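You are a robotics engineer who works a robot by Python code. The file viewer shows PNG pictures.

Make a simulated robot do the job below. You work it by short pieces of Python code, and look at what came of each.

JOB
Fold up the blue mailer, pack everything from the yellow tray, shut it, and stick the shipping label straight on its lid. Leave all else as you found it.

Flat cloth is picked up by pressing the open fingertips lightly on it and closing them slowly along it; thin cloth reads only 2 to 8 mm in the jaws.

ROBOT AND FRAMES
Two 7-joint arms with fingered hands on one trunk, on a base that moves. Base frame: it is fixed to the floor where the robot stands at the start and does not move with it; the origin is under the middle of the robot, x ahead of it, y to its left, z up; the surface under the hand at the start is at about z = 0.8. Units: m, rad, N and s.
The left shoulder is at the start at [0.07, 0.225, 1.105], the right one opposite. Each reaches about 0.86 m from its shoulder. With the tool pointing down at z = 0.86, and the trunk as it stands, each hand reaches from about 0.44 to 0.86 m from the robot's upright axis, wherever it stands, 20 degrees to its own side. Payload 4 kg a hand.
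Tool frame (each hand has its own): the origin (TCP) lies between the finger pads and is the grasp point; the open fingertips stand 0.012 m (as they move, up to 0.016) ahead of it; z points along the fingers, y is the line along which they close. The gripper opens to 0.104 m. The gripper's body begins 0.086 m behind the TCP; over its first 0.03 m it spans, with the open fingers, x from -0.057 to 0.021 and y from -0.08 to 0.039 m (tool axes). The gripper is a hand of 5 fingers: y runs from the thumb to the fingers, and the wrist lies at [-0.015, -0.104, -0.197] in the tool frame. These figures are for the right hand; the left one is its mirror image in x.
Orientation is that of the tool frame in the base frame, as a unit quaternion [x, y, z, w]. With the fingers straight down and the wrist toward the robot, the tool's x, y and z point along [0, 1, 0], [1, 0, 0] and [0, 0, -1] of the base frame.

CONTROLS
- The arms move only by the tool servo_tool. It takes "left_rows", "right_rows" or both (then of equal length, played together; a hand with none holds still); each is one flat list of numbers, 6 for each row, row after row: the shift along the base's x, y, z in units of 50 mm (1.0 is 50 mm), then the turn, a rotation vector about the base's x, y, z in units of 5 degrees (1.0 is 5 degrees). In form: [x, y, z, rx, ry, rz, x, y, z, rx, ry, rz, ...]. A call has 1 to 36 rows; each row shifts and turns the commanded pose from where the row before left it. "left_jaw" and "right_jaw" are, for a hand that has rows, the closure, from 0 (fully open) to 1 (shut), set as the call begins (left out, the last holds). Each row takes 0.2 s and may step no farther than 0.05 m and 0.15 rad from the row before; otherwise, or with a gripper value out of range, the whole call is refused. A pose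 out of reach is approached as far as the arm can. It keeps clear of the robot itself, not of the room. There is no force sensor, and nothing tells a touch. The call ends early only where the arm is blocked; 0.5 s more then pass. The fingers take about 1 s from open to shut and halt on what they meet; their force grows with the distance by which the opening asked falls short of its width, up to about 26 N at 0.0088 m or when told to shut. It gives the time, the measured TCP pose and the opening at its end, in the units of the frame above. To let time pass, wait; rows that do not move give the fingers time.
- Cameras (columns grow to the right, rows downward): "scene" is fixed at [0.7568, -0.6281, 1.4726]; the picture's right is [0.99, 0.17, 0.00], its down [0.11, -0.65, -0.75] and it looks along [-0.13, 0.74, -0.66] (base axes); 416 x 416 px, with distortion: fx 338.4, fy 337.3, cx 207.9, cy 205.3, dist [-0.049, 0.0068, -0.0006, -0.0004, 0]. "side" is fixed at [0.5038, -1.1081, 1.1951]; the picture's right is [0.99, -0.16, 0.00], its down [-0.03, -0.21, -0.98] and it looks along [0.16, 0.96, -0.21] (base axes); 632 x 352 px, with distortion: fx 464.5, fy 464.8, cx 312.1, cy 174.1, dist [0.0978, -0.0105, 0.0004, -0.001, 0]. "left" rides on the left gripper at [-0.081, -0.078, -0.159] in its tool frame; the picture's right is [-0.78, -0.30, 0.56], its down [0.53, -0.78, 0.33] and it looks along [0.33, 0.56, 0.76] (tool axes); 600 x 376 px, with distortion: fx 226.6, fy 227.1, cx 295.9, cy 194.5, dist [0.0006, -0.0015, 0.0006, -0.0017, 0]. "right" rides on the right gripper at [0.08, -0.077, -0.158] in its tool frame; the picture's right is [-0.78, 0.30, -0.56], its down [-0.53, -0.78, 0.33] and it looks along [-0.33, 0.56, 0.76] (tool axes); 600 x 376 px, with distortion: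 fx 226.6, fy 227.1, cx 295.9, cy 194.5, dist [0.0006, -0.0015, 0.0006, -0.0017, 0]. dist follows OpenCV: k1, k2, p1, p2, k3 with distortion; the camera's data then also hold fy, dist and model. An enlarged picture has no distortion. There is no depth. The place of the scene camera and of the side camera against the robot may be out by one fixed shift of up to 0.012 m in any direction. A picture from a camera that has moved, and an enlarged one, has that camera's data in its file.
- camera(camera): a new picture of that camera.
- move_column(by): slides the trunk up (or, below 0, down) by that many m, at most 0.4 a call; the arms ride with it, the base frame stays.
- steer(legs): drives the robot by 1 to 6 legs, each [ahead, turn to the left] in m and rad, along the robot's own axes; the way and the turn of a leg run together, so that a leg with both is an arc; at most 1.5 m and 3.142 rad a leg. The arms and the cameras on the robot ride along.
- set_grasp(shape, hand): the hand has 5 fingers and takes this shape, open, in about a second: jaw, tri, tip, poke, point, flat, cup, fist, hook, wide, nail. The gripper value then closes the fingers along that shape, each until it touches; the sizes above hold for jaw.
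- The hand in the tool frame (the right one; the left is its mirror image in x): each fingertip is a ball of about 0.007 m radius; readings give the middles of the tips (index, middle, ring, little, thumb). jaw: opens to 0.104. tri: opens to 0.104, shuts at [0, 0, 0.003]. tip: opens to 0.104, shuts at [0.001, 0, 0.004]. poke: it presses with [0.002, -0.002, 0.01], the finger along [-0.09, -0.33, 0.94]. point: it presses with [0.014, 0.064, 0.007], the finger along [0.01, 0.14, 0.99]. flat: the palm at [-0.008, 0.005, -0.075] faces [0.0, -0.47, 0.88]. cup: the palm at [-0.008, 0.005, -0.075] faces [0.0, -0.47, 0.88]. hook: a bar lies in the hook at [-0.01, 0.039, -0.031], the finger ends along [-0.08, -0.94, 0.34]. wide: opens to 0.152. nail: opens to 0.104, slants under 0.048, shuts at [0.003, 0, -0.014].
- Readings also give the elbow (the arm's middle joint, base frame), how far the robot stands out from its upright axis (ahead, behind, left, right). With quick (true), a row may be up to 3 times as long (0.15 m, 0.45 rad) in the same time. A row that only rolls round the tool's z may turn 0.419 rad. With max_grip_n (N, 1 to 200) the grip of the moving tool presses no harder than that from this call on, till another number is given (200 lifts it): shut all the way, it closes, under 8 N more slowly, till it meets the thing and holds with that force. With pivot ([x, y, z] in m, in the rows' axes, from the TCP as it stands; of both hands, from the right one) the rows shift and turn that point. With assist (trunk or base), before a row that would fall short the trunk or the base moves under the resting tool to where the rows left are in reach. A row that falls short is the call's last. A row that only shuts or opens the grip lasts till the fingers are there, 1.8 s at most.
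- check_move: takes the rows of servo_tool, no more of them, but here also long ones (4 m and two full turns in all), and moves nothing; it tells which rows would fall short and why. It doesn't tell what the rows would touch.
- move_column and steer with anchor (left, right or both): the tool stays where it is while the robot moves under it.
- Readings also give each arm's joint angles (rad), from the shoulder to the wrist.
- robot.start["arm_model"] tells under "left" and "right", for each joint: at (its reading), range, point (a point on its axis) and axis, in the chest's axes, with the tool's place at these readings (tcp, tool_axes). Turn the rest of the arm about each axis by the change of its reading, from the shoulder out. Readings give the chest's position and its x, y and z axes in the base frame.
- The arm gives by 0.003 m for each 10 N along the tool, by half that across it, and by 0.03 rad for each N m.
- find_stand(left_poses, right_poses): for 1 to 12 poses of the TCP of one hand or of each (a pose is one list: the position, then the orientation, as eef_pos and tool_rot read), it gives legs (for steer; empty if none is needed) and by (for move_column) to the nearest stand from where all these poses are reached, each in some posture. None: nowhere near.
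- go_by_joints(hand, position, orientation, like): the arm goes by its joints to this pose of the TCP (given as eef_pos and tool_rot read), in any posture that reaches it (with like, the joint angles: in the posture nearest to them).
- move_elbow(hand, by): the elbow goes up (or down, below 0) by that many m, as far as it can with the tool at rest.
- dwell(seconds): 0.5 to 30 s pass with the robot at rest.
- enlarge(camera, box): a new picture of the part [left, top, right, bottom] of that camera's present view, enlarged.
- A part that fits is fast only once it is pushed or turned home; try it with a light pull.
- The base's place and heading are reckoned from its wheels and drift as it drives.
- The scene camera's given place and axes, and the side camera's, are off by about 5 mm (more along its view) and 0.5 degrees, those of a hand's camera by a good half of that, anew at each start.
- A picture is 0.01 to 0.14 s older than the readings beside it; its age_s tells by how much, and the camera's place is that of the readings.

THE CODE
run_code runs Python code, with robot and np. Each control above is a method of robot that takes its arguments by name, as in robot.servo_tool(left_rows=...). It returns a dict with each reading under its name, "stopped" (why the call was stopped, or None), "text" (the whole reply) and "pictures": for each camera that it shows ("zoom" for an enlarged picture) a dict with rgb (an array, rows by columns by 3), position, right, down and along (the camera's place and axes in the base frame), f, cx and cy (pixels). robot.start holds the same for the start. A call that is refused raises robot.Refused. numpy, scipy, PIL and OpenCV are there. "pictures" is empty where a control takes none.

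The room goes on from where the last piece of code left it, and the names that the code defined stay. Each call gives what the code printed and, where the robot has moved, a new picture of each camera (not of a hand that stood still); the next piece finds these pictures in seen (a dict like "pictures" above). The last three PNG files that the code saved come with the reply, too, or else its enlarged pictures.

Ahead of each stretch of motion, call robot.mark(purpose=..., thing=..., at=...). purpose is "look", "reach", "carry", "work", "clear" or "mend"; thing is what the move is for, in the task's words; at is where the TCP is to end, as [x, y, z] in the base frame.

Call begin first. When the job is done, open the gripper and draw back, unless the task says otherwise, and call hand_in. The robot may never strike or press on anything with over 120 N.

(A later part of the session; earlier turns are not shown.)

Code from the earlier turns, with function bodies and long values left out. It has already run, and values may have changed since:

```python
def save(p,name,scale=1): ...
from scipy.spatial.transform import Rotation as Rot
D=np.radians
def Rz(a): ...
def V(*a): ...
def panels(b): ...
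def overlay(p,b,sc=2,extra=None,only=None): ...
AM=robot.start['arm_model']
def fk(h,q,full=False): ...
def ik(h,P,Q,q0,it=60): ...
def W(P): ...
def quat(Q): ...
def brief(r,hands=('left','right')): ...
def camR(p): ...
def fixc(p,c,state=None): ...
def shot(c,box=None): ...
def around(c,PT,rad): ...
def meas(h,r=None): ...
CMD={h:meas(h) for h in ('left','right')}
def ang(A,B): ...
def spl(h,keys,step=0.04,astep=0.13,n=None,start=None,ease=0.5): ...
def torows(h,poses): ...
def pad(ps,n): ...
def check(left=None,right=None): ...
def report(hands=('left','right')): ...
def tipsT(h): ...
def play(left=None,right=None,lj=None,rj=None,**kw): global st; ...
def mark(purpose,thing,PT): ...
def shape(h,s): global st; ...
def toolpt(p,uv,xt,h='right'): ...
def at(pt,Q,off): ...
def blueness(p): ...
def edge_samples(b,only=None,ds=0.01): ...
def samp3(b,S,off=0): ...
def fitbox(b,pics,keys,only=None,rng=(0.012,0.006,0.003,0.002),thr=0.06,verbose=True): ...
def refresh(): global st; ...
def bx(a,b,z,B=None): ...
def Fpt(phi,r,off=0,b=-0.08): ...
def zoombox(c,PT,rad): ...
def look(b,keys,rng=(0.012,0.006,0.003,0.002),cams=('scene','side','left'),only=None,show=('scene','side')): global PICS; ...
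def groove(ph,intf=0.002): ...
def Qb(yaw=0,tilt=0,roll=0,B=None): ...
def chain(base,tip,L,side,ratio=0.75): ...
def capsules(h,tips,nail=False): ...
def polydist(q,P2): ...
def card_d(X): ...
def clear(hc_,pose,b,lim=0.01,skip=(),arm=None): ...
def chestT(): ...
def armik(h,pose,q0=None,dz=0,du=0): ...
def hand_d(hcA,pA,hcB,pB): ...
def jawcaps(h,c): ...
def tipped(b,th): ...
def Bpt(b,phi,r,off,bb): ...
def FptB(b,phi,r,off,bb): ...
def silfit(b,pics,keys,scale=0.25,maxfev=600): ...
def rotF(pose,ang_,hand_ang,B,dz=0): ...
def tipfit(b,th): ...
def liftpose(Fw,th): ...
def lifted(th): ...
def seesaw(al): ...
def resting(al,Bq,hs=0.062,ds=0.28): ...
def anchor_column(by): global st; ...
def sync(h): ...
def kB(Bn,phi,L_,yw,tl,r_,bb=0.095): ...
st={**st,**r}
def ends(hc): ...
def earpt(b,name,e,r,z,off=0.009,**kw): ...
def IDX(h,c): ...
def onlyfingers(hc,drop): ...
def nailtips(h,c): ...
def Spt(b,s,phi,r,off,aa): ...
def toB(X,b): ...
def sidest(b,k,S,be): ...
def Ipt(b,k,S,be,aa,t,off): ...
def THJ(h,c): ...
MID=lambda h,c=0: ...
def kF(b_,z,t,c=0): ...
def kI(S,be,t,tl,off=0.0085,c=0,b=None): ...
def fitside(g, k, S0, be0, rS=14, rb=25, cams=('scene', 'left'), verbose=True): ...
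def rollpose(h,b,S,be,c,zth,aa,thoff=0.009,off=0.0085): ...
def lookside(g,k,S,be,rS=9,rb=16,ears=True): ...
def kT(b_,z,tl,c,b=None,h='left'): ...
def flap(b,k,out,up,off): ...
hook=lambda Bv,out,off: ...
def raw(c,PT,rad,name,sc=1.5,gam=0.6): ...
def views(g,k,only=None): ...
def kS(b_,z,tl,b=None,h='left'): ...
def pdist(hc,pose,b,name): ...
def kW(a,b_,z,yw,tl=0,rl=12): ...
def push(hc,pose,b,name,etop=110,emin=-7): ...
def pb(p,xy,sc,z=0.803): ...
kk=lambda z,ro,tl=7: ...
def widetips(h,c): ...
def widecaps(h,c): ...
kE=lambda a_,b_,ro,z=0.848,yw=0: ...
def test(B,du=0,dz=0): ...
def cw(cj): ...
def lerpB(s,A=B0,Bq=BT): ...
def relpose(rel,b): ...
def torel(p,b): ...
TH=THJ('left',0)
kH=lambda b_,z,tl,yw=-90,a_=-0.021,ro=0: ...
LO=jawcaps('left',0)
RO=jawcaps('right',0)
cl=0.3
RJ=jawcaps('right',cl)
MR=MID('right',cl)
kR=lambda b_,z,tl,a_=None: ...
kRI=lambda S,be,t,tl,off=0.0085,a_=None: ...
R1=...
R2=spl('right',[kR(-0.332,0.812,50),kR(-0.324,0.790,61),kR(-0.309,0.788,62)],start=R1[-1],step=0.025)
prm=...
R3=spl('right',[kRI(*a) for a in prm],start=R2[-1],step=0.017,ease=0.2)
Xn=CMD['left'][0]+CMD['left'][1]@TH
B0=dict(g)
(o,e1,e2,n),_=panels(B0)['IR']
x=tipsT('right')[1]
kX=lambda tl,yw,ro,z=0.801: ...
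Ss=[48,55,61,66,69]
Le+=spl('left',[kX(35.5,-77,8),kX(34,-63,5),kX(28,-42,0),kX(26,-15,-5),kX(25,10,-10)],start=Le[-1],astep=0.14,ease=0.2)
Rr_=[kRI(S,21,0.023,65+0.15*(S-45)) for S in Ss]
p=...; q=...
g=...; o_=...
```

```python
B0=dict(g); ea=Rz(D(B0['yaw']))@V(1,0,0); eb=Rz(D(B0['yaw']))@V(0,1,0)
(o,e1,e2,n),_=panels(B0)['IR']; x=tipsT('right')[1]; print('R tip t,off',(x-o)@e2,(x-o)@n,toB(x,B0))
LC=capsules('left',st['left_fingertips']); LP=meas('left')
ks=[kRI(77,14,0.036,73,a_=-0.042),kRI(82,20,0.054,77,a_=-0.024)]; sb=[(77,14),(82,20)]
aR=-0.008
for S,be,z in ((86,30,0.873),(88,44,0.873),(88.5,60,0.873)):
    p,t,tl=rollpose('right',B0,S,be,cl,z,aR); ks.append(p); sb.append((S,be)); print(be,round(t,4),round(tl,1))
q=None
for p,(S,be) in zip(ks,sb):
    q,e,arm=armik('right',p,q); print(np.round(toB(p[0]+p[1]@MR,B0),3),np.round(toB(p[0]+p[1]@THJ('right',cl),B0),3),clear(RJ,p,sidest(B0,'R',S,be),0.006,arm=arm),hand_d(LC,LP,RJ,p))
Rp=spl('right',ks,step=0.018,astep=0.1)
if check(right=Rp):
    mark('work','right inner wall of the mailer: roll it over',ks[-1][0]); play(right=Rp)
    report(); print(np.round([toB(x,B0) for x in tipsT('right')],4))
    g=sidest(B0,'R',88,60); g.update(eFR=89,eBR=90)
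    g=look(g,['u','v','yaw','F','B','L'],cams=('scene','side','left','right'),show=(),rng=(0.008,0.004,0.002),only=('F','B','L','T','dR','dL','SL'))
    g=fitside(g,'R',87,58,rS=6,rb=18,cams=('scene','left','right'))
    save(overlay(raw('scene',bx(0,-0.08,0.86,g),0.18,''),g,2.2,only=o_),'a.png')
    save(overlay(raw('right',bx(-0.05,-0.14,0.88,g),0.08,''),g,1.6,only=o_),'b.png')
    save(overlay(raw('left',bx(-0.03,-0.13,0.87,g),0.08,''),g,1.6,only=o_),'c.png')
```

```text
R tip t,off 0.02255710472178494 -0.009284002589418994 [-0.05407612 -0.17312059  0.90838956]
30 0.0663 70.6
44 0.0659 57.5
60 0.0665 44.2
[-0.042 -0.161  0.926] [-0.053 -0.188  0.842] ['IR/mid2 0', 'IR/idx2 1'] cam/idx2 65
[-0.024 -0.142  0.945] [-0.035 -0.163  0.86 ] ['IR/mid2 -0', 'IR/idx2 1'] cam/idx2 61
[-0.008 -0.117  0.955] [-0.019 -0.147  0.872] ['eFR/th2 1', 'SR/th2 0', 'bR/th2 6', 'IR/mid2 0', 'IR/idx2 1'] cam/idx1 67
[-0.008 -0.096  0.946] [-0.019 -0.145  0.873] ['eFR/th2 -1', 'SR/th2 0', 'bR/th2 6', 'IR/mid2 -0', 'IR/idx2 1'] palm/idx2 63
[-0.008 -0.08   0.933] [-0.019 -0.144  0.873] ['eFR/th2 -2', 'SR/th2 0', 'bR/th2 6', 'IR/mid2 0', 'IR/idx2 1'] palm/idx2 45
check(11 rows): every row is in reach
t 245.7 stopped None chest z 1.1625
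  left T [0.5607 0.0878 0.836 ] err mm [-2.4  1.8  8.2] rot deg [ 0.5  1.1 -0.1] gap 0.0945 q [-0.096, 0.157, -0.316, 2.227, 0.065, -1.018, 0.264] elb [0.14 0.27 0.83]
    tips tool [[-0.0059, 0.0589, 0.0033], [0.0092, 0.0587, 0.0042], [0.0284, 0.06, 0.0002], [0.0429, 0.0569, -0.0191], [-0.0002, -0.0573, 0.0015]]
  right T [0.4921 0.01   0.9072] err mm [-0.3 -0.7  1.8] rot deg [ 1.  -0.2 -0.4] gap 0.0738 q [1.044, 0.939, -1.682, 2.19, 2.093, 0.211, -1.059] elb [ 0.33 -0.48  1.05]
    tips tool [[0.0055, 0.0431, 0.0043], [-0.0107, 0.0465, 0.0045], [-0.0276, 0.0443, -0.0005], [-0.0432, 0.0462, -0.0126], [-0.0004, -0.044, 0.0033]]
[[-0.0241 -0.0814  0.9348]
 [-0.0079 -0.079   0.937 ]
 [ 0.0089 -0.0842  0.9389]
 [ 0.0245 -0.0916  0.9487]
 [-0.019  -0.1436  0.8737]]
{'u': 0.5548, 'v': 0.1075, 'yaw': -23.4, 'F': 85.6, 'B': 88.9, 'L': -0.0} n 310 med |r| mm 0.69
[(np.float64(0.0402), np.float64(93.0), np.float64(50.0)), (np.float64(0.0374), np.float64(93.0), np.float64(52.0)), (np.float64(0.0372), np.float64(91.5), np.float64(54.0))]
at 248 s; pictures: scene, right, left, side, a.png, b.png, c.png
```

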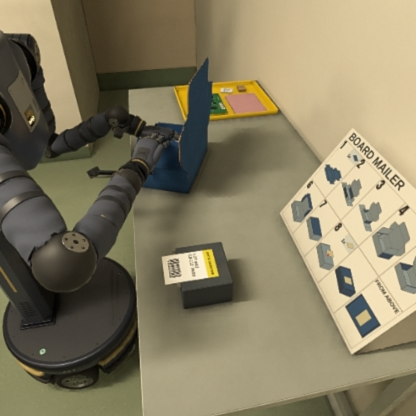

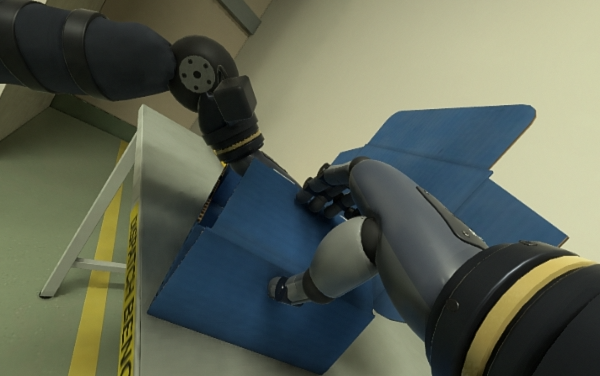

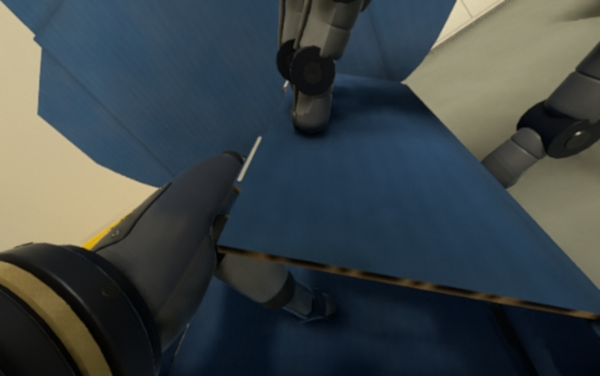

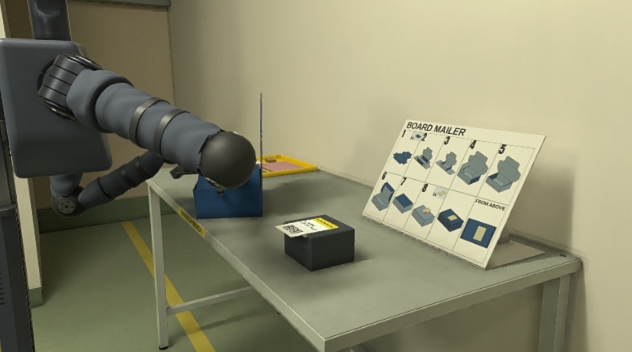

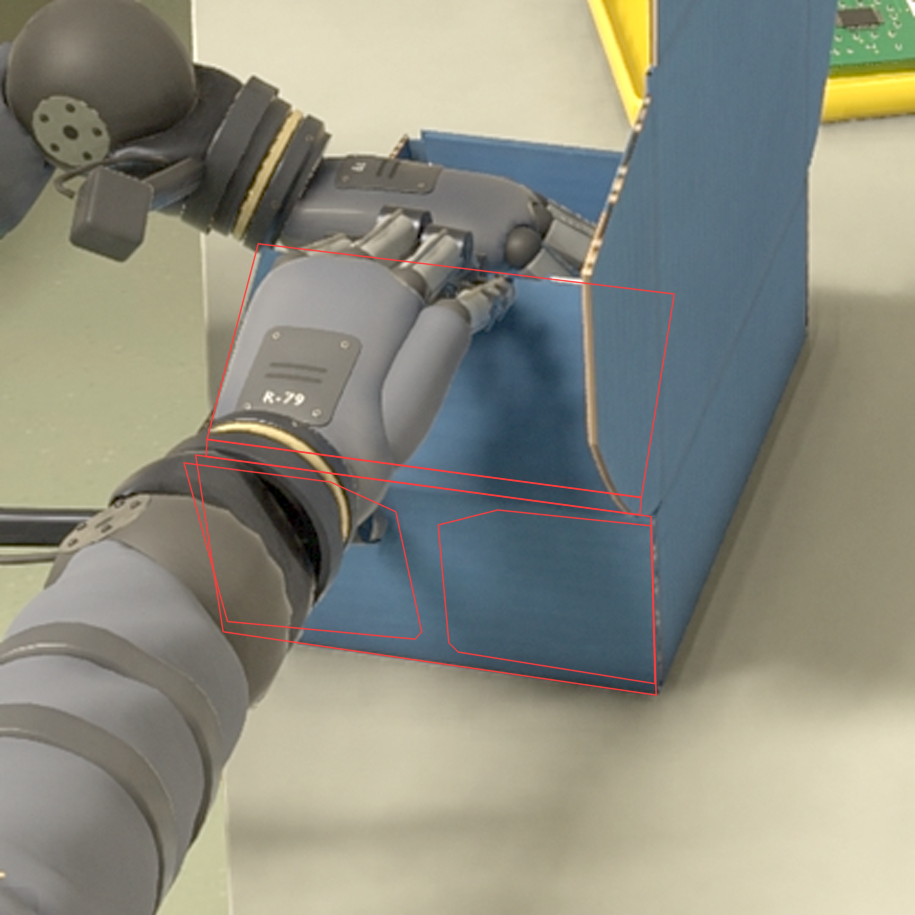

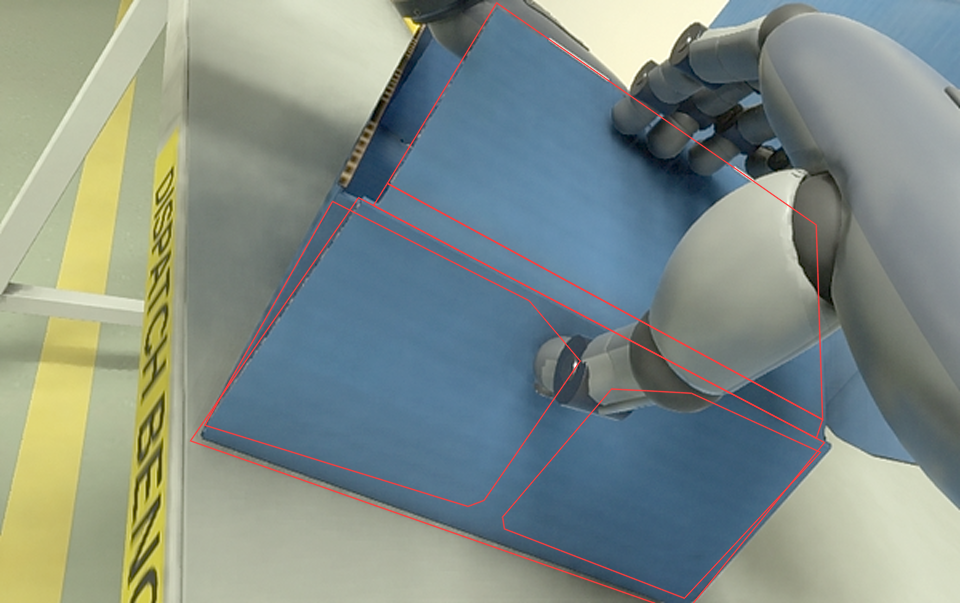

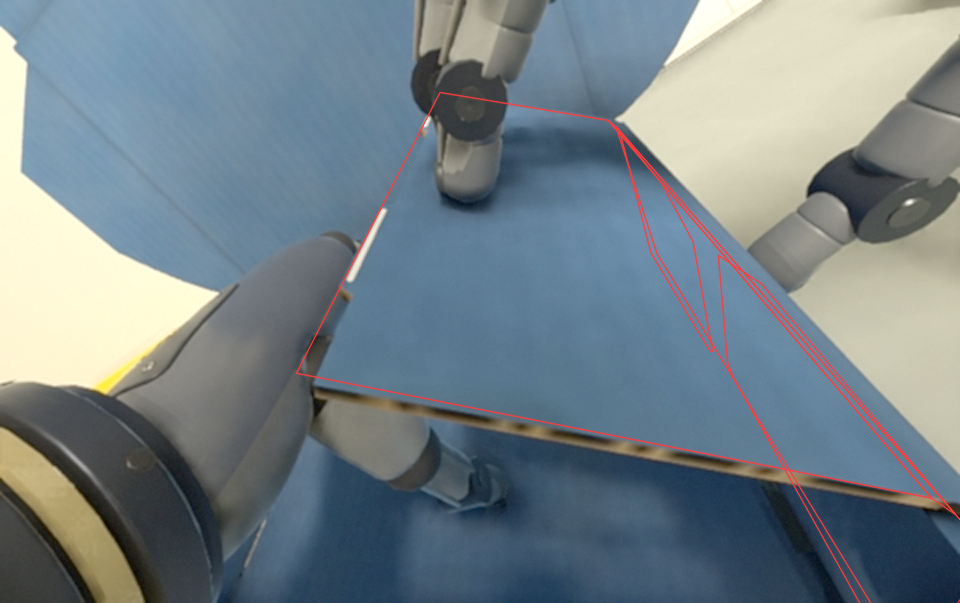

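```python
B0=dict(g); ea=Rz(D(B0['yaw']))@V(1,0,0); eb=Rz(D(B0['yaw']))@V(0,1,0)
LC=capsules('left',st['left_fingertips']); LP=meas('left')
aR=-0.006; ks=[]; sb=[]
for S,be,z in ((88.8,78,0.871),(89,98,0.866),(89,106,0.860)):
    p,t,tl=rollpose('right',B0,S,be,cl,z,aR); ks.append(p); sb.append((S,be)); print(be,round(t,4),round(tl,1))
q=None
for p,(S,be) in zip(ks,sb):
    q,e,arm=armik('right',p,q); b=sidest(B0,'R',S,be); print(np.round(toB(p[0]+p[1]@MR,B0),3),np.round(toB(p[0]+p[1]@THJ('right',cl),B0),3),clear(RJ,p,b,0.006,arm=arm),hand_d(LC,LP,RJ,p),clear(LC,LP,b,0.02,skip=('F','B','L','floor','table')))
Rp=spl('right',ks[:2],step=0.014,astep=0.1)
if check(right=Rp):
    mark('work','right inner wall of the mailer: roll it over',ks[1][0]); play(right=Rp)
    report(); print(np.round([toB(x,B0) for x in tipsT('right')],4))
    g=sidest(B0,'R',89,98)
    g=look(g,['u','v','yaw','F','B','L'],cams=('scene','side','left','right'),show=(),rng=(0.006,0.003,0.002),only=('F','B','L','T','dR','dL','SL'))
    save(overlay(raw('scene',bx(0,-0.08,0.86,g),0.18,''),g,2.2,only=o_),'a.png')
    save(overlay(raw('right',bx(-0.07,-0.13,0.88,g),0.04,''),g,1.6,only=o_+('F',)),'b.png')
    save(overlay(raw('left',bx(-0.05,-0.11,0.87,g),0.06,''),g,1.6,only=o_),'c.png')
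```

```text
78 0.0675 30.5
98 0.0706 16.6
106 0.0723 13.4
[-0.006 -0.067  0.914] [-0.017 -0.144  0.871] ['eFR/th2 3', 'SR/th2 0', 'IR/mid2 0', 'IR/idx2 1'] palm/idx2 32 ['IR/palm 16', 'IR/th0 19']
[-0.006 -0.059  0.889] [-0.017 -0.144  0.866] ['eFR/th2 3', 'SR/th2 -0', 'SR/th1 6', 'bR/th1 6', 'bR/th2 6', 'IR/mid2 0', 'IR/idx2 1'] palm/mid1 20 ['IR/th0 13', 'IR/th1 19']
[-0.006 -0.058  0.879] [-0.017 -0.144  0.86 ] ['eFR/th2 3', 'SR/th2 -0', 'SR/th1 5', 'bR/th1 5', 'IR/mid2 0', 'IR/idx2 1'] palm/mid0 18 ['IR/th0 14', 'IR/th1 18']
check(6 rows): every row is in reach
t 251.4 stopped None chest z 1.1623
  left T [0.5607 0.0878 0.836 ] err mm [-2.4  1.8  8.2] rot deg [0.6 1.1 0. ] gap 0.0944 q [-0.096, 0.157, -0.316, 2.227, 0.065, -1.018, 0.264] elb [0.14 0.27 0.83]
    tips tool [[-0.0059, 0.0589, 0.0033], [0.0092, 0.0587, 0.0042], [0.0284, 0.06, 0.0002], [0.0429, 0.0569, -0.0191], [-0.0002, -0.0573, 0.0015]]
  right T [0.4984 0.0217 0.8817] err mm [-0.4  0.8  1. ] rot deg [ 0.6 -0.3 -0.3] gap 0.0723 q [1.913, 0.463, -2.417, 2.173, 2.878, 0.38, -1.138] elb [ 0.44 -0.36  1.25]
    tips tool [[0.0055, 0.0431, 0.0043], [-0.0104, 0.044, 0.0035], [-0.0276, 0.0443, -0.0005], [-0.0432, 0.0462, -0.0126], [-0.0004, -0.044, 0.0033]]
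[[-0.0229 -0.0587  0.8904]
 [-0.007  -0.0582  0.8914]
 [ 0.0102 -0.0592  0.8953]
 [ 0.0258 -0.061   0.9075]
 [-0.0175 -0.1422  0.8655]]
{'u': 0.5548, 'v': 0.1077, 'yaw': -23.5, 'F': 86.1, 'B': 89.1, 'L': -0.6} n 334 med |r| mm 0.62
at 254 s; pictures: scene, right, side, a.png, b.png, c.png
```

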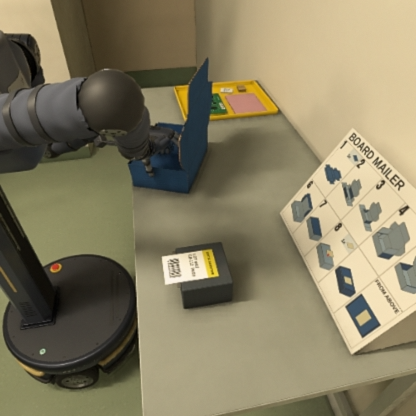

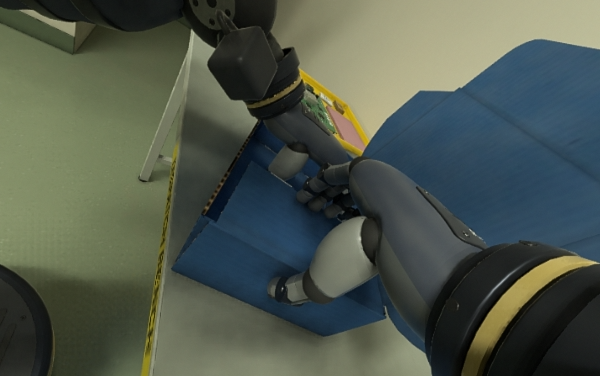

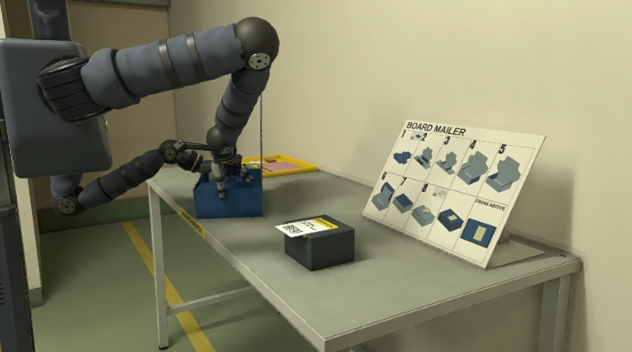

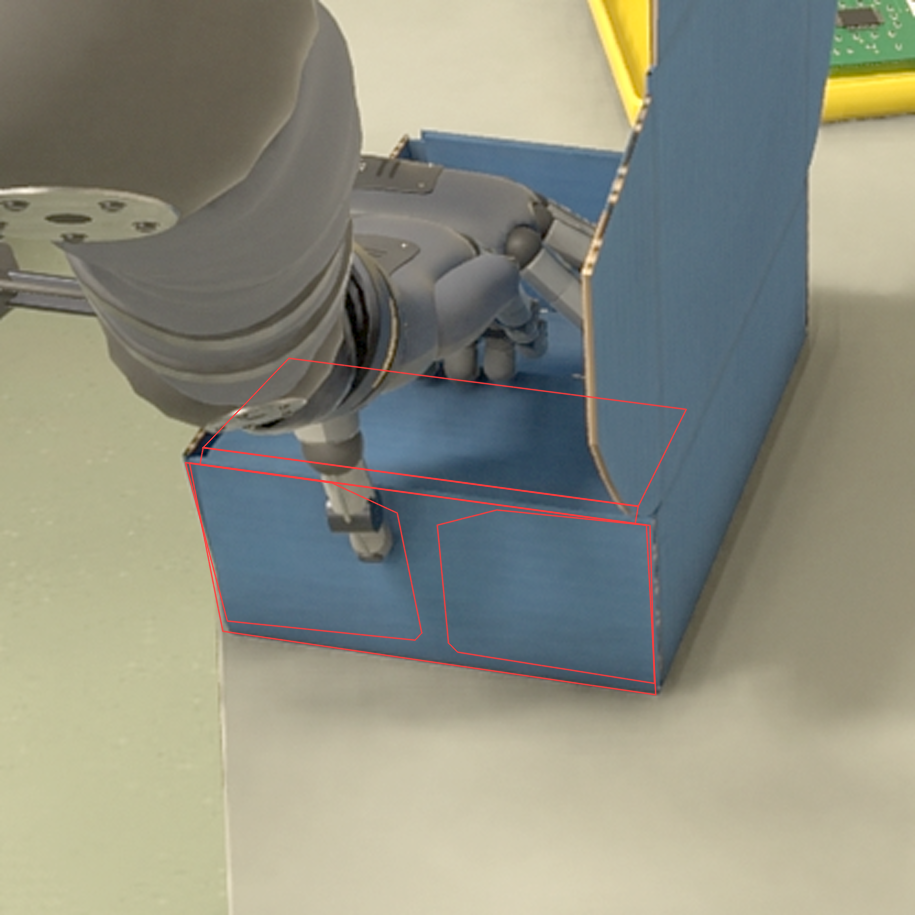

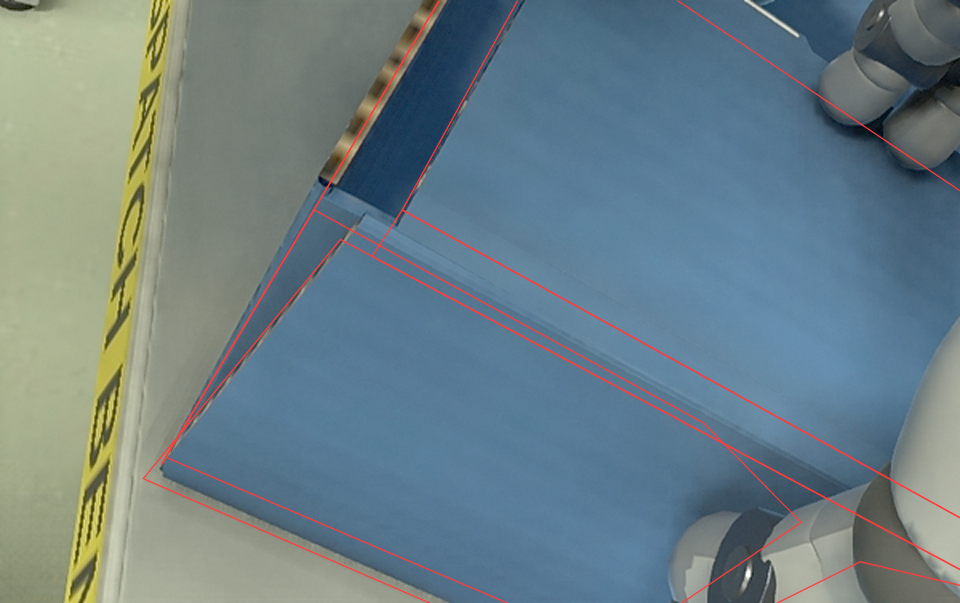

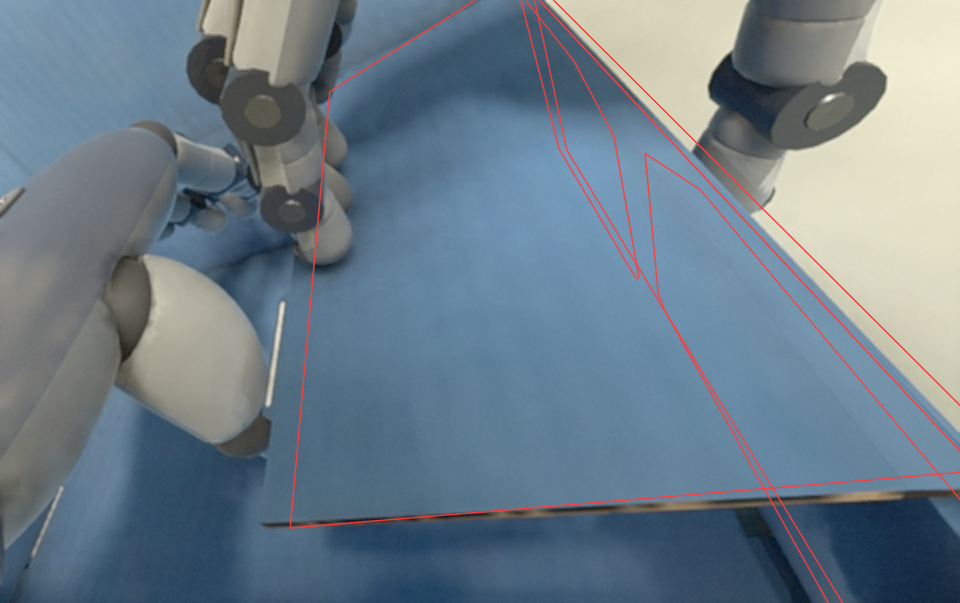

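```python
B0=dict(g); ea=Rz(D(B0['yaw']))@V(1,0,0); eb=Rz(D(B0['yaw']))@V(0,1,0)
aa=-0.005
ks=[]
for be,z in ((106,0.862),(120,0.854)):
    p,t,tl=rollpose('right',B0,89,be,0.42,z,aa); ks.append(p); print(be,round(t,4),round(tl,1),np.round(toB(p[0]+p[1]@MID('right',0.42),B0),3))
k140=kS(0.109,0.8375,1,h='right'); k160=kS(0.121,0.835,1,h='right'); k180=kS(0.1305,0.829,0,h='right')
kP=lambda z,ro,tl=7,b_=0.129: at(bx(-0.015,-b_,z,B0),Qb(90,tl,-ro,B0),V(0,0.002,0.002))
check(right=spl('right',ks+[k140,k160,k180,kP(0.8245,28),kP(0.81,28)],step=0.02))
print(robot.check_move(right_rows=torows('right',ks+[k140,k160,k180]))['text'])
print(st['text'])
pl=raw('left',bx(-0.055,-0.125,0.805,g),0.03,'',gam=0.4); save(pl,'a.png',1.8)
```

```text
106 0.0586 16.8 [-0.005 -0.071  0.882]
120 0.0644 9.4 [-0.005 -0.069  0.865]
check(10 rows): right hand would fall short: row 3, 4, 5, 7 (row 3: joint 3, 5 at its end (1 is at the shoulder); short by 0.01 m and 0.07 rad; another posture of the arm reaches the last pose; with assist the robot looks for a place from which the rows are in reach)
right hand would fall short: row 3 (row 3: joint 3, 5 at its end (1 is at the shoulder); short by 0.016 m and 0.105 rad; another posture of the arm reaches the last pose; with assist the robot looks for a place from which the rows are in reach)
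right fingertips at the last pose, as now bent (base frame): [[0.454, 0.214, 0.826], [0.471, 0.213, 0.826], [0.488, 0.213, 0.83], [0.503, 0.214, 0.843], [0.456, 0.126, 0.826]]
time_s: 251.4
left_eef_pos: [0.492, 0.2829, 0.836]
left_tool_rot: [0.628, 0.746, 0.1, 0.197]
left_finger_gap: 0.0944
left_shape: jaw
left_fingertips: [[-0.0059, 0.0589, 0.0033], [0.0092, 0.0587, 0.0042], [0.0284, 0.06, 0.0002], [0.0429, 0.0569, -0.0191], [-0.0002, -0.0573, 0.0015]]
left_joint angles: [-0.096, 0.157, -0.316, 2.227, 0.065, -1.018, 0.264]
left_elbow: [0.0341, 0.3042, 0.8345]
right_eef_pos: [0.4575, 0.1989, 0.8817]
right_tool_rot: [0.024, 0.988, 0.15, 0.004]
right_finger_gap: 0.0723
right_shape: wide
right_fingertips: [[0.0055, 0.0431, 0.0043], [-0.0104, 0.044, 0.0035], [-0.0276, 0.0443, -0.0005], [-0.0432, 0.0462, -0.0126], [-0.0004, -0.044, 0.0033]]
right_joint angles: [1.913, 0.463, -2.417, 2.173, 2.878, 0.38, -1.138]
right_elbow: [0.5412, -0.1783, 1.2478]
right joints allow a turn about the tool's z of: [0.175, -3.665]
trunk travel left (down, up): [-0.657, 0.283]
robot x, y, heading: [0.0777, 0.0304, 0.371]
stands out: [0.547, 0.27, 0.333, 0.436]
chest position: [0.077, 0.0302, 1.1623]
chest axes: [[0.9326, 0.361, 0.0016], [-0.361, 0.9326, -0.0003], [-0.0016, -0.0003, 1.0]]
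at 256 s; pictures: scene, side, a.png
```

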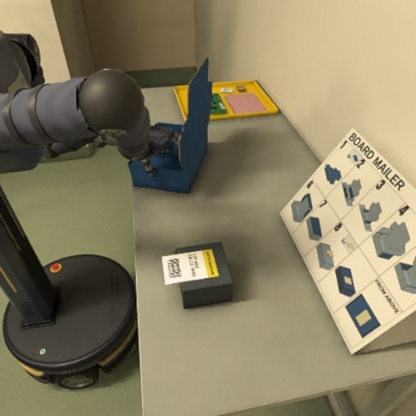

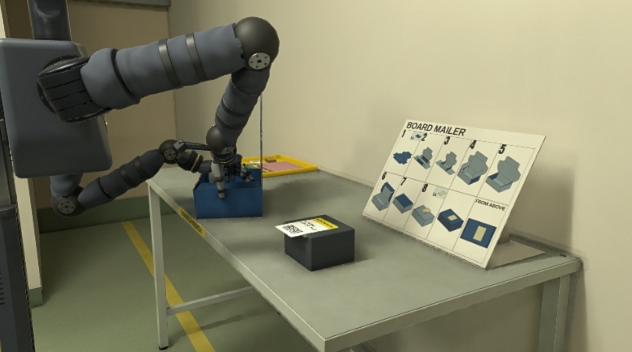

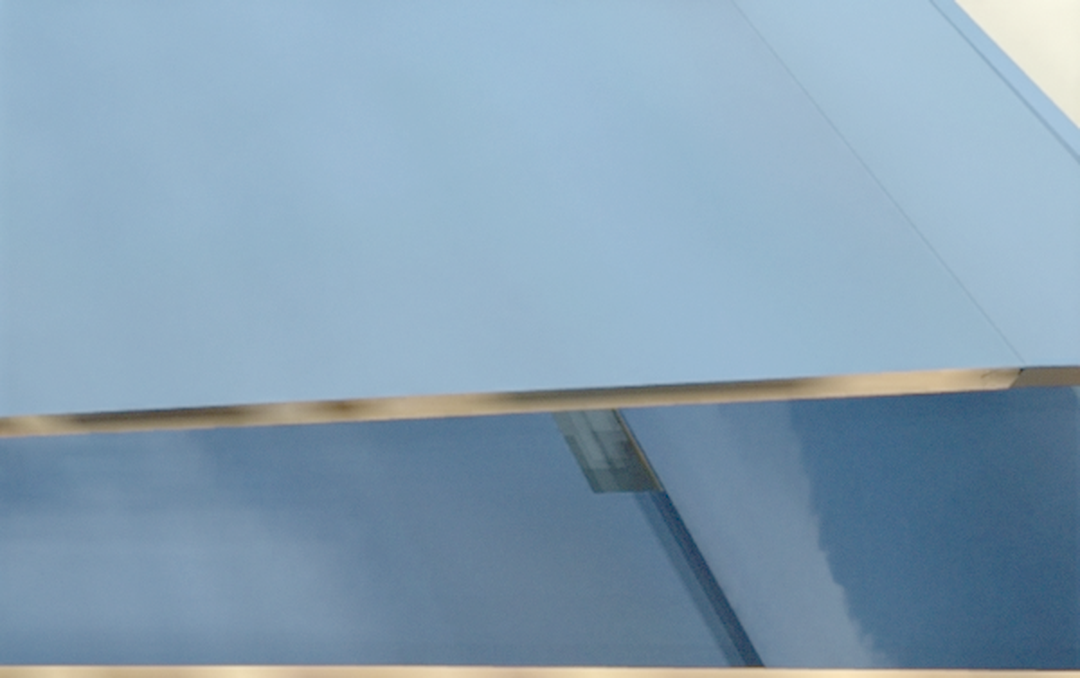

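```python
def selfmotion(h,sgn,n=80,ds=0.06):
    rg=np.array(AM[h]['range']); q=np.array(st[h+'_joint angles'],float); c,Rc=chestT(); P0,Q0=fk(h,q)[:2]; out=[]; last=None
    for i in range(n):
        p,R,pts,axs=fk(h,q,True); J=np.vstack([np.cross(axs,p-pts).T,0.3*axs.T]); nv=np.linalg.svd(J)[2][-1]
        nv*= (np.sign(nv@last) if last is not None else sgn*np.sign(nv[2])); last=nv
        e=np.r_[P0-p,0.3*Rot.from_matrix(Q0@R.T).as_rotvec()]; q=q+ds*nv+np.linalg.pinv(J)@e
        out.append((q.copy(),c+Rc@pts[3],c+Rc@pts[5],(q<rg[:,0])|(q>rg[:,1])))
    return out
for i,(q,el,wr,lim) in enumerate(selfmotion('right',1,80)):
    if i%5==0: print(np.round(q,2),np.round(el,3),np.round(wr,3),np.where(lim)[0]+1,clear(RJ,CMD['right'],B0,0.03,skip=[k for k in panels(B0) if k not in('dR','L')]+['table'],arm=(el,wr)))
```

```text
[ 1.9   0.48 -2.4   2.17  2.91  0.38 -1.18] [ 0.442 -0.359  1.25 ] [ 0.449 -0.13   1.041] [5] []
[ 1.84  0.53 -2.33  2.17  3.08  0.36 -1.4 ] [ 0.439 -0.375  1.231] [ 0.449 -0.13   1.041] [5] []
[ 1.77  0.58 -2.25  2.17  3.25  0.37 -1.62] [ 0.436 -0.388  1.212] [ 0.449 -0.13   1.041] [5] []
[ 1.7   0.62 -2.16  2.17  3.42  0.38 -1.84] [ 0.431 -0.4    1.192] [ 0.449 -0.13   1.041] [5] []
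[ 1.61  0.67 -2.06  2.17  3.57  0.41 -2.05] [ 0.426 -0.411  1.17 ] [ 0.449 -0.13   1.041] [5] []
[ 1.5   0.7  -1.94  2.17  3.71  0.46 -2.25] [ 0.418 -0.421  1.144] [ 0.449 -0.13   1.041] [5] []
[ 1.38  0.73 -1.79  2.17  3.82  0.52 -2.44] [ 0.409 -0.429  1.115] [ 0.449 -0.13   1.041] [5] []
[ 1.23  0.75 -1.63  2.17  3.91  0.6  -2.6 ] [ 0.397 -0.433  1.083] [ 0.449 -0.13   1.041] [5] []
[ 1.07  0.74 -1.45  2.17  3.97  0.69 -2.75] [ 0.383 -0.433  1.049] [ 0.449 -0.13   1.041] [5] []
[ 0.9   0.72 -1.26  2.17  4.    0.79 -2.88] [ 0.367 -0.428  1.013] [ 0.449 -0.13   1.041] [5] []
[ 0.74  0.66 -1.08  2.17  4.02  0.9  -3.  ] [ 0.348 -0.417  0.977] [ 0.449 -0.13   1.041] [5 7] []
[ 0.59  0.58 -0.9   2.17  4.02  1.01 -3.12] [ 0.327 -0.398  0.941] [ 0.449 -0.13   1.04 ] [5 7] []
[ 0.46  0.47 -0.74  2.17  4.    1.14 -3.25] [ 0.304 -0.37   0.907] [ 0.449 -0.13   1.04 ] [5 7] []
[ 0.34  0.34 -0.59  2.17  3.96  1.28 -3.38] [ 0.279 -0.332  0.877] [ 0.449 -0.13   1.04 ] [5 7] []
[ 0.25  0.18 -0.46  2.17  3.91  1.41 -3.51] [ 0.256 -0.286  0.854] [ 0.449 -0.13   1.04 ] [5 7] []
[ 0.18  0.02 -0.34  2.17  3.83  1.54 -3.66] [ 0.234 -0.234  0.842] [ 0.449 -0.13   1.04 ] [5 7] []
at 256 s; pictures: none, as the robot has not moved
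```

```python
def kG(b_,z,tl,ro,a_=-0.015,off=V(0,0,0.003),yw=90): return at(bx(a_,-b_,z,B0),Qb(yw,tl,-ro,B0),off)
for p in [CMD['right']]+ks+[k140,k160,k180]: print(np.round(toB(p[0]+p[1]@V(0,0,0.003),B0),4))
for ro in (0,10,16,22,28):
  for t0 in (0,5):
    K=[kG(0.107,0.868,15,ro*0.5),kG(0.106,0.857,9+t0/2,ro*0.85),kG(0.109,0.836,1+t0,ro),kG(0.121,0.833,1+t0,ro),kG(0.1305,0.828,t0,ro),kG(0.13,0.824,6,28),kG(0.13,0.808,6,28)]
    t=robot.check_move(right_rows=torows('right',spl('right',K,step=0.02)))['text'].split('\n')[0]; print(ro,t0,t[:170])
```

```text
[-0.0168 -0.1011  0.8778]
[-0.016  -0.1069  0.8723]
[-0.016  -0.1057  0.8595]
[-0.016  -0.1089  0.8345]
[-0.016  -0.1209  0.832 ]
[-0.016  -0.1305  0.826 ]
0 0 right hand would fall short: row 3, 5, 6, 8 (row 3: joint 3, 5 at its end (1 is at the shoulder); short by 0.01 m and 0.07 rad; another posture of the arm reaches the las
0 5 right hand would fall short: row 4, 5, 6, 7 (row 4: joint 3, 5 at its end (1 is at the shoulder); short by 0.02 m and 0.035 rad; another posture of the arm reaches the la
10 0 right hand would fall short: row 3, 4 (row 3: joint 3, 5 at its end (1 is at the shoulder); short by 0.016 m and 0.14 rad; another posture of the arm reaches the last pos
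10 5 right hand would fall short: row 3, 5, 7 (row 3: joint 3, 5 at its end (1 is at the shoulder); short by 0.017 m and 0.105 rad; another posture of the arm reaches the last
16 0 right hand would fall short: row 3, 4 (row 3: joint 3, 5 at its end (1 is at the shoulder); short by 0.013 m and 0.14 rad; another posture of the arm reaches the last pos
16 5 right hand would fall short: row 3, 4, 6 (row 3: joint 3, 5 at its end (1 is at the shoulder); short by 0.014 m and 0.105 rad; another posture of the arm reaches the last
22 0 right hand would fall short: row 3, 4, 5 (row 3: joint 3, 5 at its end (1 is at the shoulder); short by 0.007 m and 0.122 rad; another posture of the arm reaches the last
22 5 right hand would fall short: row 3, 4, 5 (row 3: joint 3, 5 at its end (1 is at the shoulder); short by 0.003 m and 0.07 rad; another posture of the arm reaches the last 
28 0 right hand would fall short: row 3, 4, 5, 6 (row 3: joint 3, 5 at its end (1 is at the shoulder); short by 0.002 m and 0.07 rad; another posture of the arm reaches the la
28 5 right hand would fall short: row 3, 4, 5 (row 3: joint 3, 5 at its end (1 is at the shoulder); short by 0.002 m and 0.07 rad; another posture of the arm reaches the last
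at 258 s; pictures: scene, side
```

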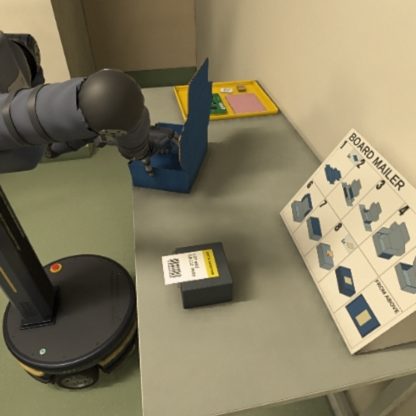

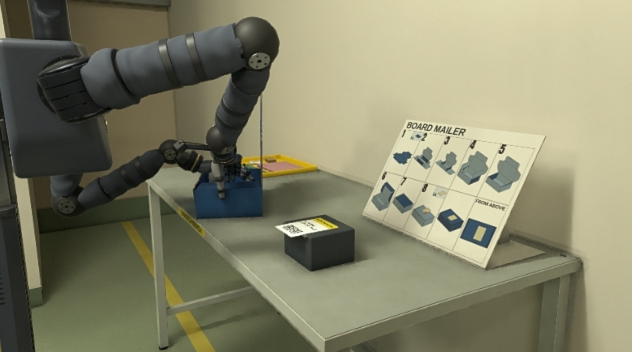

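```python
def swivel(h,pose,q0,dz=0,du=0,n=60,ds=0.07):
    # unconstrained IK then trace the self-motion; returns best margin to the joint ends
    rg=np.array(AM[h]['range']); c,Rc=chestT(); c=c+V(du,0,dz); P0,Q0=Rc.T@(pose[0]-c),Rc.T@pose[1]; q=np.array(q0,float)
    def step(q,nv=0):
        p,R,pts,axs=fk(h,q,True); J=np.vstack([np.cross(axs,p-pts).T,0.3*axs.T]); e=np.r_[P0-p,0.3*Rot.from_matrix(Q0@R.T).as_rotvec()]
        return J,e,pts
    for _ in range(60):
        J,e,pts=step(q); dq=J.T@np.linalg.solve(J@J.T+1e-5*np.eye(6),e); q=q+dq*min(1,0.15/max(1e-9,abs(dq).max()))
    best=(-9,q,None)
    for sgn in (1,-1):
        qq=q.copy(); last=None
        for i in range(n):
            J,e,pts=step(qq); m=np.minimum(qq-rg[:,0],rg[:,1]-qq).min()
            if m>best[0]: best=(m,qq.copy(),c+Rc@pts[3])
            nv=np.linalg.svd(J)[2][-1]; nv*=(np.sign(nv@last) if last is not None else sgn); last=nv; qq=qq+ds*nv+np.linalg.pinv(J)@e
    return best
K=[CMD['right'],kG(0.106,0.858,9,0),kG(0.109,0.836,1,0),kG(0.1305,0.828,0,0),kG(0.13,0.824,6,28)]
for dz in (0,0.06,0.12,0.18,-0.08):
    q=st['right_joint angles']; print('dz',dz)
    for k in K:
        m,q,el=swivel('right',k,q,dz=dz); print('   ',round(m,2),np.round(q,2),np.round(el,2))
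for ro in (-10,-18,-24):
    m,q,el=swivel('right',kG(0.104,0.872,15,ro),st['right_joint angles'],n=90); print(ro,round(m,2),np.round(q,2),np.round(el,2))
```

```text
dz 0
    0.09 [ 1.96  0.41 -2.47  2.17  2.77  0.39 -0.98] [ 0.44 -0.34  1.26]
    0.02 [ 2.02  0.26 -2.55  2.12  2.84  0.35 -0.91] [ 0.45 -0.3   1.29]
    -0.05 [ 2.06  0.1  -2.61  2.06  2.91  0.28 -0.83] [ 0.45 -0.25  1.3 ]
    -0.07 [ 2.05  0.14 -2.64  2.09  2.93  0.29 -0.9 ] [ 0.45 -0.26  1.3 ]
    -0.2 [ 2.07 -0.27 -2.76  2.28  3.06  1.05 -0.96] [ 0.44 -0.13  1.3 ]
dz 0.06
    0.13 [ 1.73  0.44 -2.43  2.07  2.74  0.42 -1.11] [ 0.46 -0.35  1.26]
    0.02 [ 1.82  0.27 -2.54  2.02  2.81  0.4  -1.  ] [ 0.47 -0.3   1.29]
    -0.06 [ 1.87  0.1  -2.62  1.96  2.9   0.34 -0.93] [ 0.47 -0.25  1.3 ]
    -0.07 [ 1.85  0.15 -2.64  1.99  2.92  0.35 -1.  ] [ 0.47 -0.26  1.3 ]
    -0.17 [ 1.78 -0.09 -2.72  2.15  3.03  1.09 -1.24] [ 0.48 -0.19  1.27]
dz 0.12
    0.19 [ 1.52  0.45 -2.38  1.94  2.65  0.41 -1.17] [ 0.46 -0.35  1.25]
    0.07 [ 1.61  0.3  -2.49  1.9   2.78  0.4  -1.12] [ 0.47 -0.31  1.28]
    -0.05 [ 1.67  0.12 -2.6   1.83  2.91  0.36 -1.05] [ 0.48 -0.25  1.3 ]
    -0.06 [ 1.65  0.18 -2.61  1.86  2.92  0.37 -1.12] [ 0.48 -0.27  1.29]
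    -0.08 [ 1.43  0.21 -2.51  1.99  2.94  1.03 -1.66] [ 0.47 -0.28  1.22]
dz 0.18
    0.29 [ 1.29  0.47 -2.26  1.78  2.57  0.35 -1.25] [ 0.44 -0.36  1.25]
    0.14 [ 1.4   0.33 -2.42  1.73  2.72  0.37 -1.21] [ 0.46 -0.32  1.27]
    -0.01 [ 1.48  0.13 -2.58  1.67  2.84  0.35 -1.09] [ 0.48 -0.26  1.3 ]
    -0.01 [ 1.46  0.19 -2.58  1.69  2.85  0.35 -1.16] [ 0.48 -0.27  1.29]
    0.03 [ 1.13  0.34 -2.31  1.8   2.83  0.92 -1.88] [ 0.43 -0.32  1.2 ]
dz -0.08
    0.08 [ 2.24  0.4  -2.49  2.24  2.77  0.28 -0.77] [ 0.4  -0.34  1.26]
    0.02 [ 2.29  0.27 -2.54  2.19  2.8   0.22 -0.7 ] [ 0.41 -0.3   1.28]
    -0.01 [ 2.31  0.13 -2.58  2.13  2.87  0.13 -0.66] [ 0.41 -0.25  1.29]
    -0.04 [ 2.3   0.16 -2.61  2.17  2.89  0.15 -0.73] [ 0.41 -0.27  1.29]
    -0.15 [ 2.45 -0.35 -2.72  2.4   3.01  0.89 -0.69] [ 0.36 -0.1   1.31]
-10 0.16 [ 1.88  0.5  -2.4   2.07  2.7   0.17 -0.86] [ 0.44 -0.37  1.24]
-18 0.51 [ 0.32  0.21 -0.41  2.    1.03 -1.46 -0.25] [ 0.27 -0.29  0.86]
-24 0.57 [ 0.35  0.24 -0.42  1.94  1.13 -1.43 -0.21] [ 0.28 -0.3   0.87]
at 258 s; pictures: none, as the robot has not moved
```

```python
for ro in (-12,-16,-20):
    K=[kG(0.106,0.874,15,ro*0.6,-0.024),kG(0.106,0.866,12,ro,-0.032),kG(0.106,0.861,9,ro,-0.034),kG(0.109,0.838,1,ro,-0.035),kG(0.121,0.835,1,ro,-0.035),kG(0.1305,0.83,0,ro,-0.035),kG(0.13,0.824,5,ro,-0.035),kG(0.13,0.808,5,ro,-0.035)]
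    t=robot.check_move(right_rows=torows('right',spl('right',K,step=0.015,astep=0.08)))['text'].split('\n')[0]; print(ro,t[:200])
    q=np.array([0.32,0.21,-0.41,2.0,1.03,-1.46,-0.25])
    for k,c_,be in zip(K,(0.36,0.42,0.42,0.48,0.7,0.95,0.95),(100,110,120,140,160,180,180)):
        q,e,arm=armik('right',k,q); b=sidest(B0,'R',89.5,be)
        if be==180: b.update(bR=68,IR=112)
        print('   ',clear(jawcaps('right',c_),k,b,0.01,skip=('eFR','eBR','table'),arm=arm),hand_d(LC,LP,jawcaps('right',c_),k))
```

```text
-12 every row is in reach
    ['SR/th2 3', 'SR/th1 10', 'bR/th1 10', 'IR/mid2 -5', 'IR/ring_f2 -3'] palm/mid1 26
    ['SR/th2 0', 'SR/th1 7', 'bR/th1 8', 'bR/th2 10', 'IR/mid2 -6', 'IR/ring_f2 -6'] palm/mid0 24
    ['SR/th2 1', 'SR/th1 7', 'bR/th1 7', 'IR/mid2 -1', 'IR/ring_f2 -0'] palm/mid0 22
    ['SR/th2 1', 'SR/th0 3', 'bR/th0 3', 'bR/th1 5', 'IR/mid2 -2', 'IR/ring_f2 -1'] th0/mid0 21
    ['SR/th2 2', 'SR/th1 8', 'bR/th0 8', 'IR/mid2 0', 'IR/ring_f2 1'] th0/mid0 35
    ['SR/th2 -2', 'SR/th1 1', 'bR/th0 4', 'bR/th1 8', 'IR/mid2 -2', 'IR/idx2 -2'] th0/mid0 51
    ['SR/th2 -2', 'SR/th1 3', 'bR/palm 4', 'bR/lit0 5', 'IR/mid2 -1', 'IR/idx2 -1'] th0/mid0 54
-16 every row is in reach
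    ['SR/th2 3', 'SR/th1 10', 'bR/th1 10', 'IR/mid2 -6', 'IR/ring_f2 -5'] palm/mid1 26
    ['SR/th2 0', 'SR/th1 7', 'bR/th1 8', 'bR/th2 10', 'IR/ring_f2 -7', 'IR/mid2 -7'] palm/mid0 25
    ['SR/th2 1', 'SR/th1 7', 'bR/th1 7', 'IR/ring_f2 -2', 'IR/mid2 -2'] palm/mid0 23
    ['SR/th2 1', 'SR/th0 3', 'bR/th0 3', 'bR/th1 5', 'IR/mid2 -2', 'IR/ring_f2 -2'] th0/mid0 23
    ['SR/th2 2', 'SR/th1 8', 'bR/th0 8', 'IR/mid2 -0', 'IR/ring_f2 0'] th0/mid0 36
    ['SR/th2 -2', 'SR/th1 1', 'bR/th0 4', 'bR/palm 7', 'IR/mid2 -2', 'IR/idx2 -2'] th0/mid0 52
    ['SR/th2 -2', 'SR/th1 3', 'bR/palm -0', 'bR/lit0 4', 'IR/mid2 -1', 'IR/idx2 -1'] th0/mid0 55
-20 every row is in reach
    ['SR/th2 3', 'SR/th1 10', 'bR/th1 10', 'IR/mid2 -6', 'IR/ring_f2 -6'] palm/mid1 26
    ['SR/th2 0', 'SR/th1 7', 'bR/th1 8', 'bR/th2 10', 'IR/mid2 -8', 'IR/ring_f2 -8'] palm/mid0 26
    ['SR/th2 1', 'SR/th1 7', 'bR/th1 7', 'IR/ring_f2 -4', 'IR/mid2 -2'] palm/mid0 25
    ['dR/wrist 7', 'dR/fore 7', 'SR/th2 1', 'SR/th0 2', 'bR/th0 2', 'bR/th1 5', 'IR/ring_f2 -3', 'IR/mid2 -3'] th0/mid1 24
    ['SR/th2 2', 'SR/th1 8', 'bR/th0 8', 'IR/mid2 -0', 'IR/ring_f2 -0'] th0/mid0 38
    ['SR/th2 -2', 'SR/th1 1', 'bR/palm 3', 'bR/th0 4', 'IR/mid2 -2', 'IR/idx2 -2'] th0/mid0 53
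    ['floor/ring_f2 8', 'SR/th2 -2', 'SR/palm -1', 'bR/palm -5', 'bR/lit0 2', 'IR/palm -5', 'IR/mid2 -1'] th0/mid0 57
at 261 s; pictures: scene, side
```

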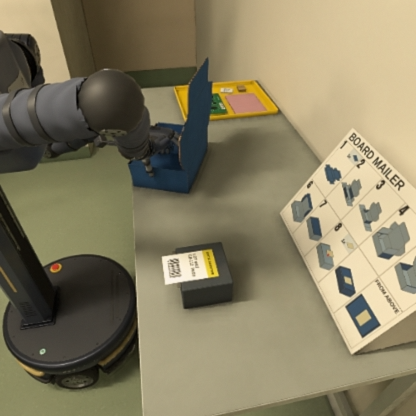

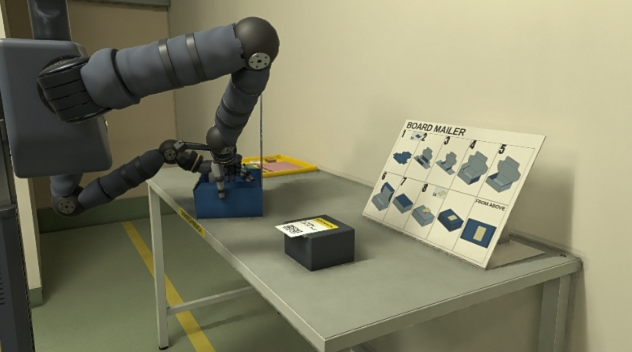

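```python
ro=-17
K=[kG(0.1045,0.877,15,ro*0.6,-0.023),kG(0.106,0.870,12,ro,-0.030),kG(0.106,0.8615,9,ro,-0.033)]
Rp=spl('right',K,step=0.012,astep=0.08)
mark('work','right inner wall of the mailer: roll it down',K[-1][0]); play(right=Rp,rj=cw(0.42),max_grip_n=14)
report(); print(np.round([toB(x,B0) for x in tipsT('right')],4))
g=sidest(B0,'R',90,122); g.update(bR=75,IR=47)
g=look(g,['u','v','yaw','F','B','L'],cams=('scene','side','left','right'),show=(),rng=(0.006,0.003,0.002),only=('F','B','L','T','dR','dL','SL'))
save(overlay(raw('scene',bx(0,-0.08,0.86,g),0.18,''),g,2.2,only=o_),'a.png')
save(overlay(raw('right',bx(-0.07,-0.12,0.87,g),0.05,''),g,1.6,only=('F','SR','IR')),'b.png')
save(overlay(raw('left',bx(-0.05,-0.10,0.86,g),0.06,''),g,1.6,only=o_),'c.png')
```

```text
t 262.3 stopped None chest z 1.1619
  left T [0.5608 0.0875 0.836 ] err mm [-2.3  1.5  8.2] rot deg [ 0.6  1.1 -0.1] gap 0.0944 q [-0.094, 0.157, -0.316, 2.229, 0.066, -1.021, 0.264] elb [0.14 0.27 0.83]
    tips tool [[-0.0059, 0.0589, 0.0033], [0.0092, 0.0587, 0.0042], [0.0284, 0.06, 0.0002], [0.0429, 0.0569, -0.0191], [-0.0002, -0.0573, 0.0015]]
  right T [0.484  0.0231 0.8671] err mm [1.1 0.2 2.8] rot deg [ 0.6 -0.4 -0.6] gap 0.0517 q [1.876, 0.457, -2.391, 2.03, 2.829, 0.042, -0.866] elb [ 0.45 -0.36  1.24]
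    tips tool [[0.0056, 0.0312, 0.004], [-0.0105, 0.0338, 0.0039], [-0.0274, 0.0329, 0.0003], [-0.0417, 0.0311, -0.0117], [-0.0021, -0.0366, 0.0033]]
[[-0.0359 -0.0744  0.87  ]
 [-0.0204 -0.072   0.8659]
 [-0.0032 -0.0736  0.8642]
 [ 0.0138 -0.0775  0.8711]
 [-0.0321 -0.1414  0.8574]]
{'u': 0.5547, 'v': 0.1077, 'yaw': -23.5, 'F': 86.6, 'B': 89.1, 'L': -0.7} n 319 med |r| mm 0.75
at 264 s; pictures: scene, right, side, a.png, b.png, c.png
```

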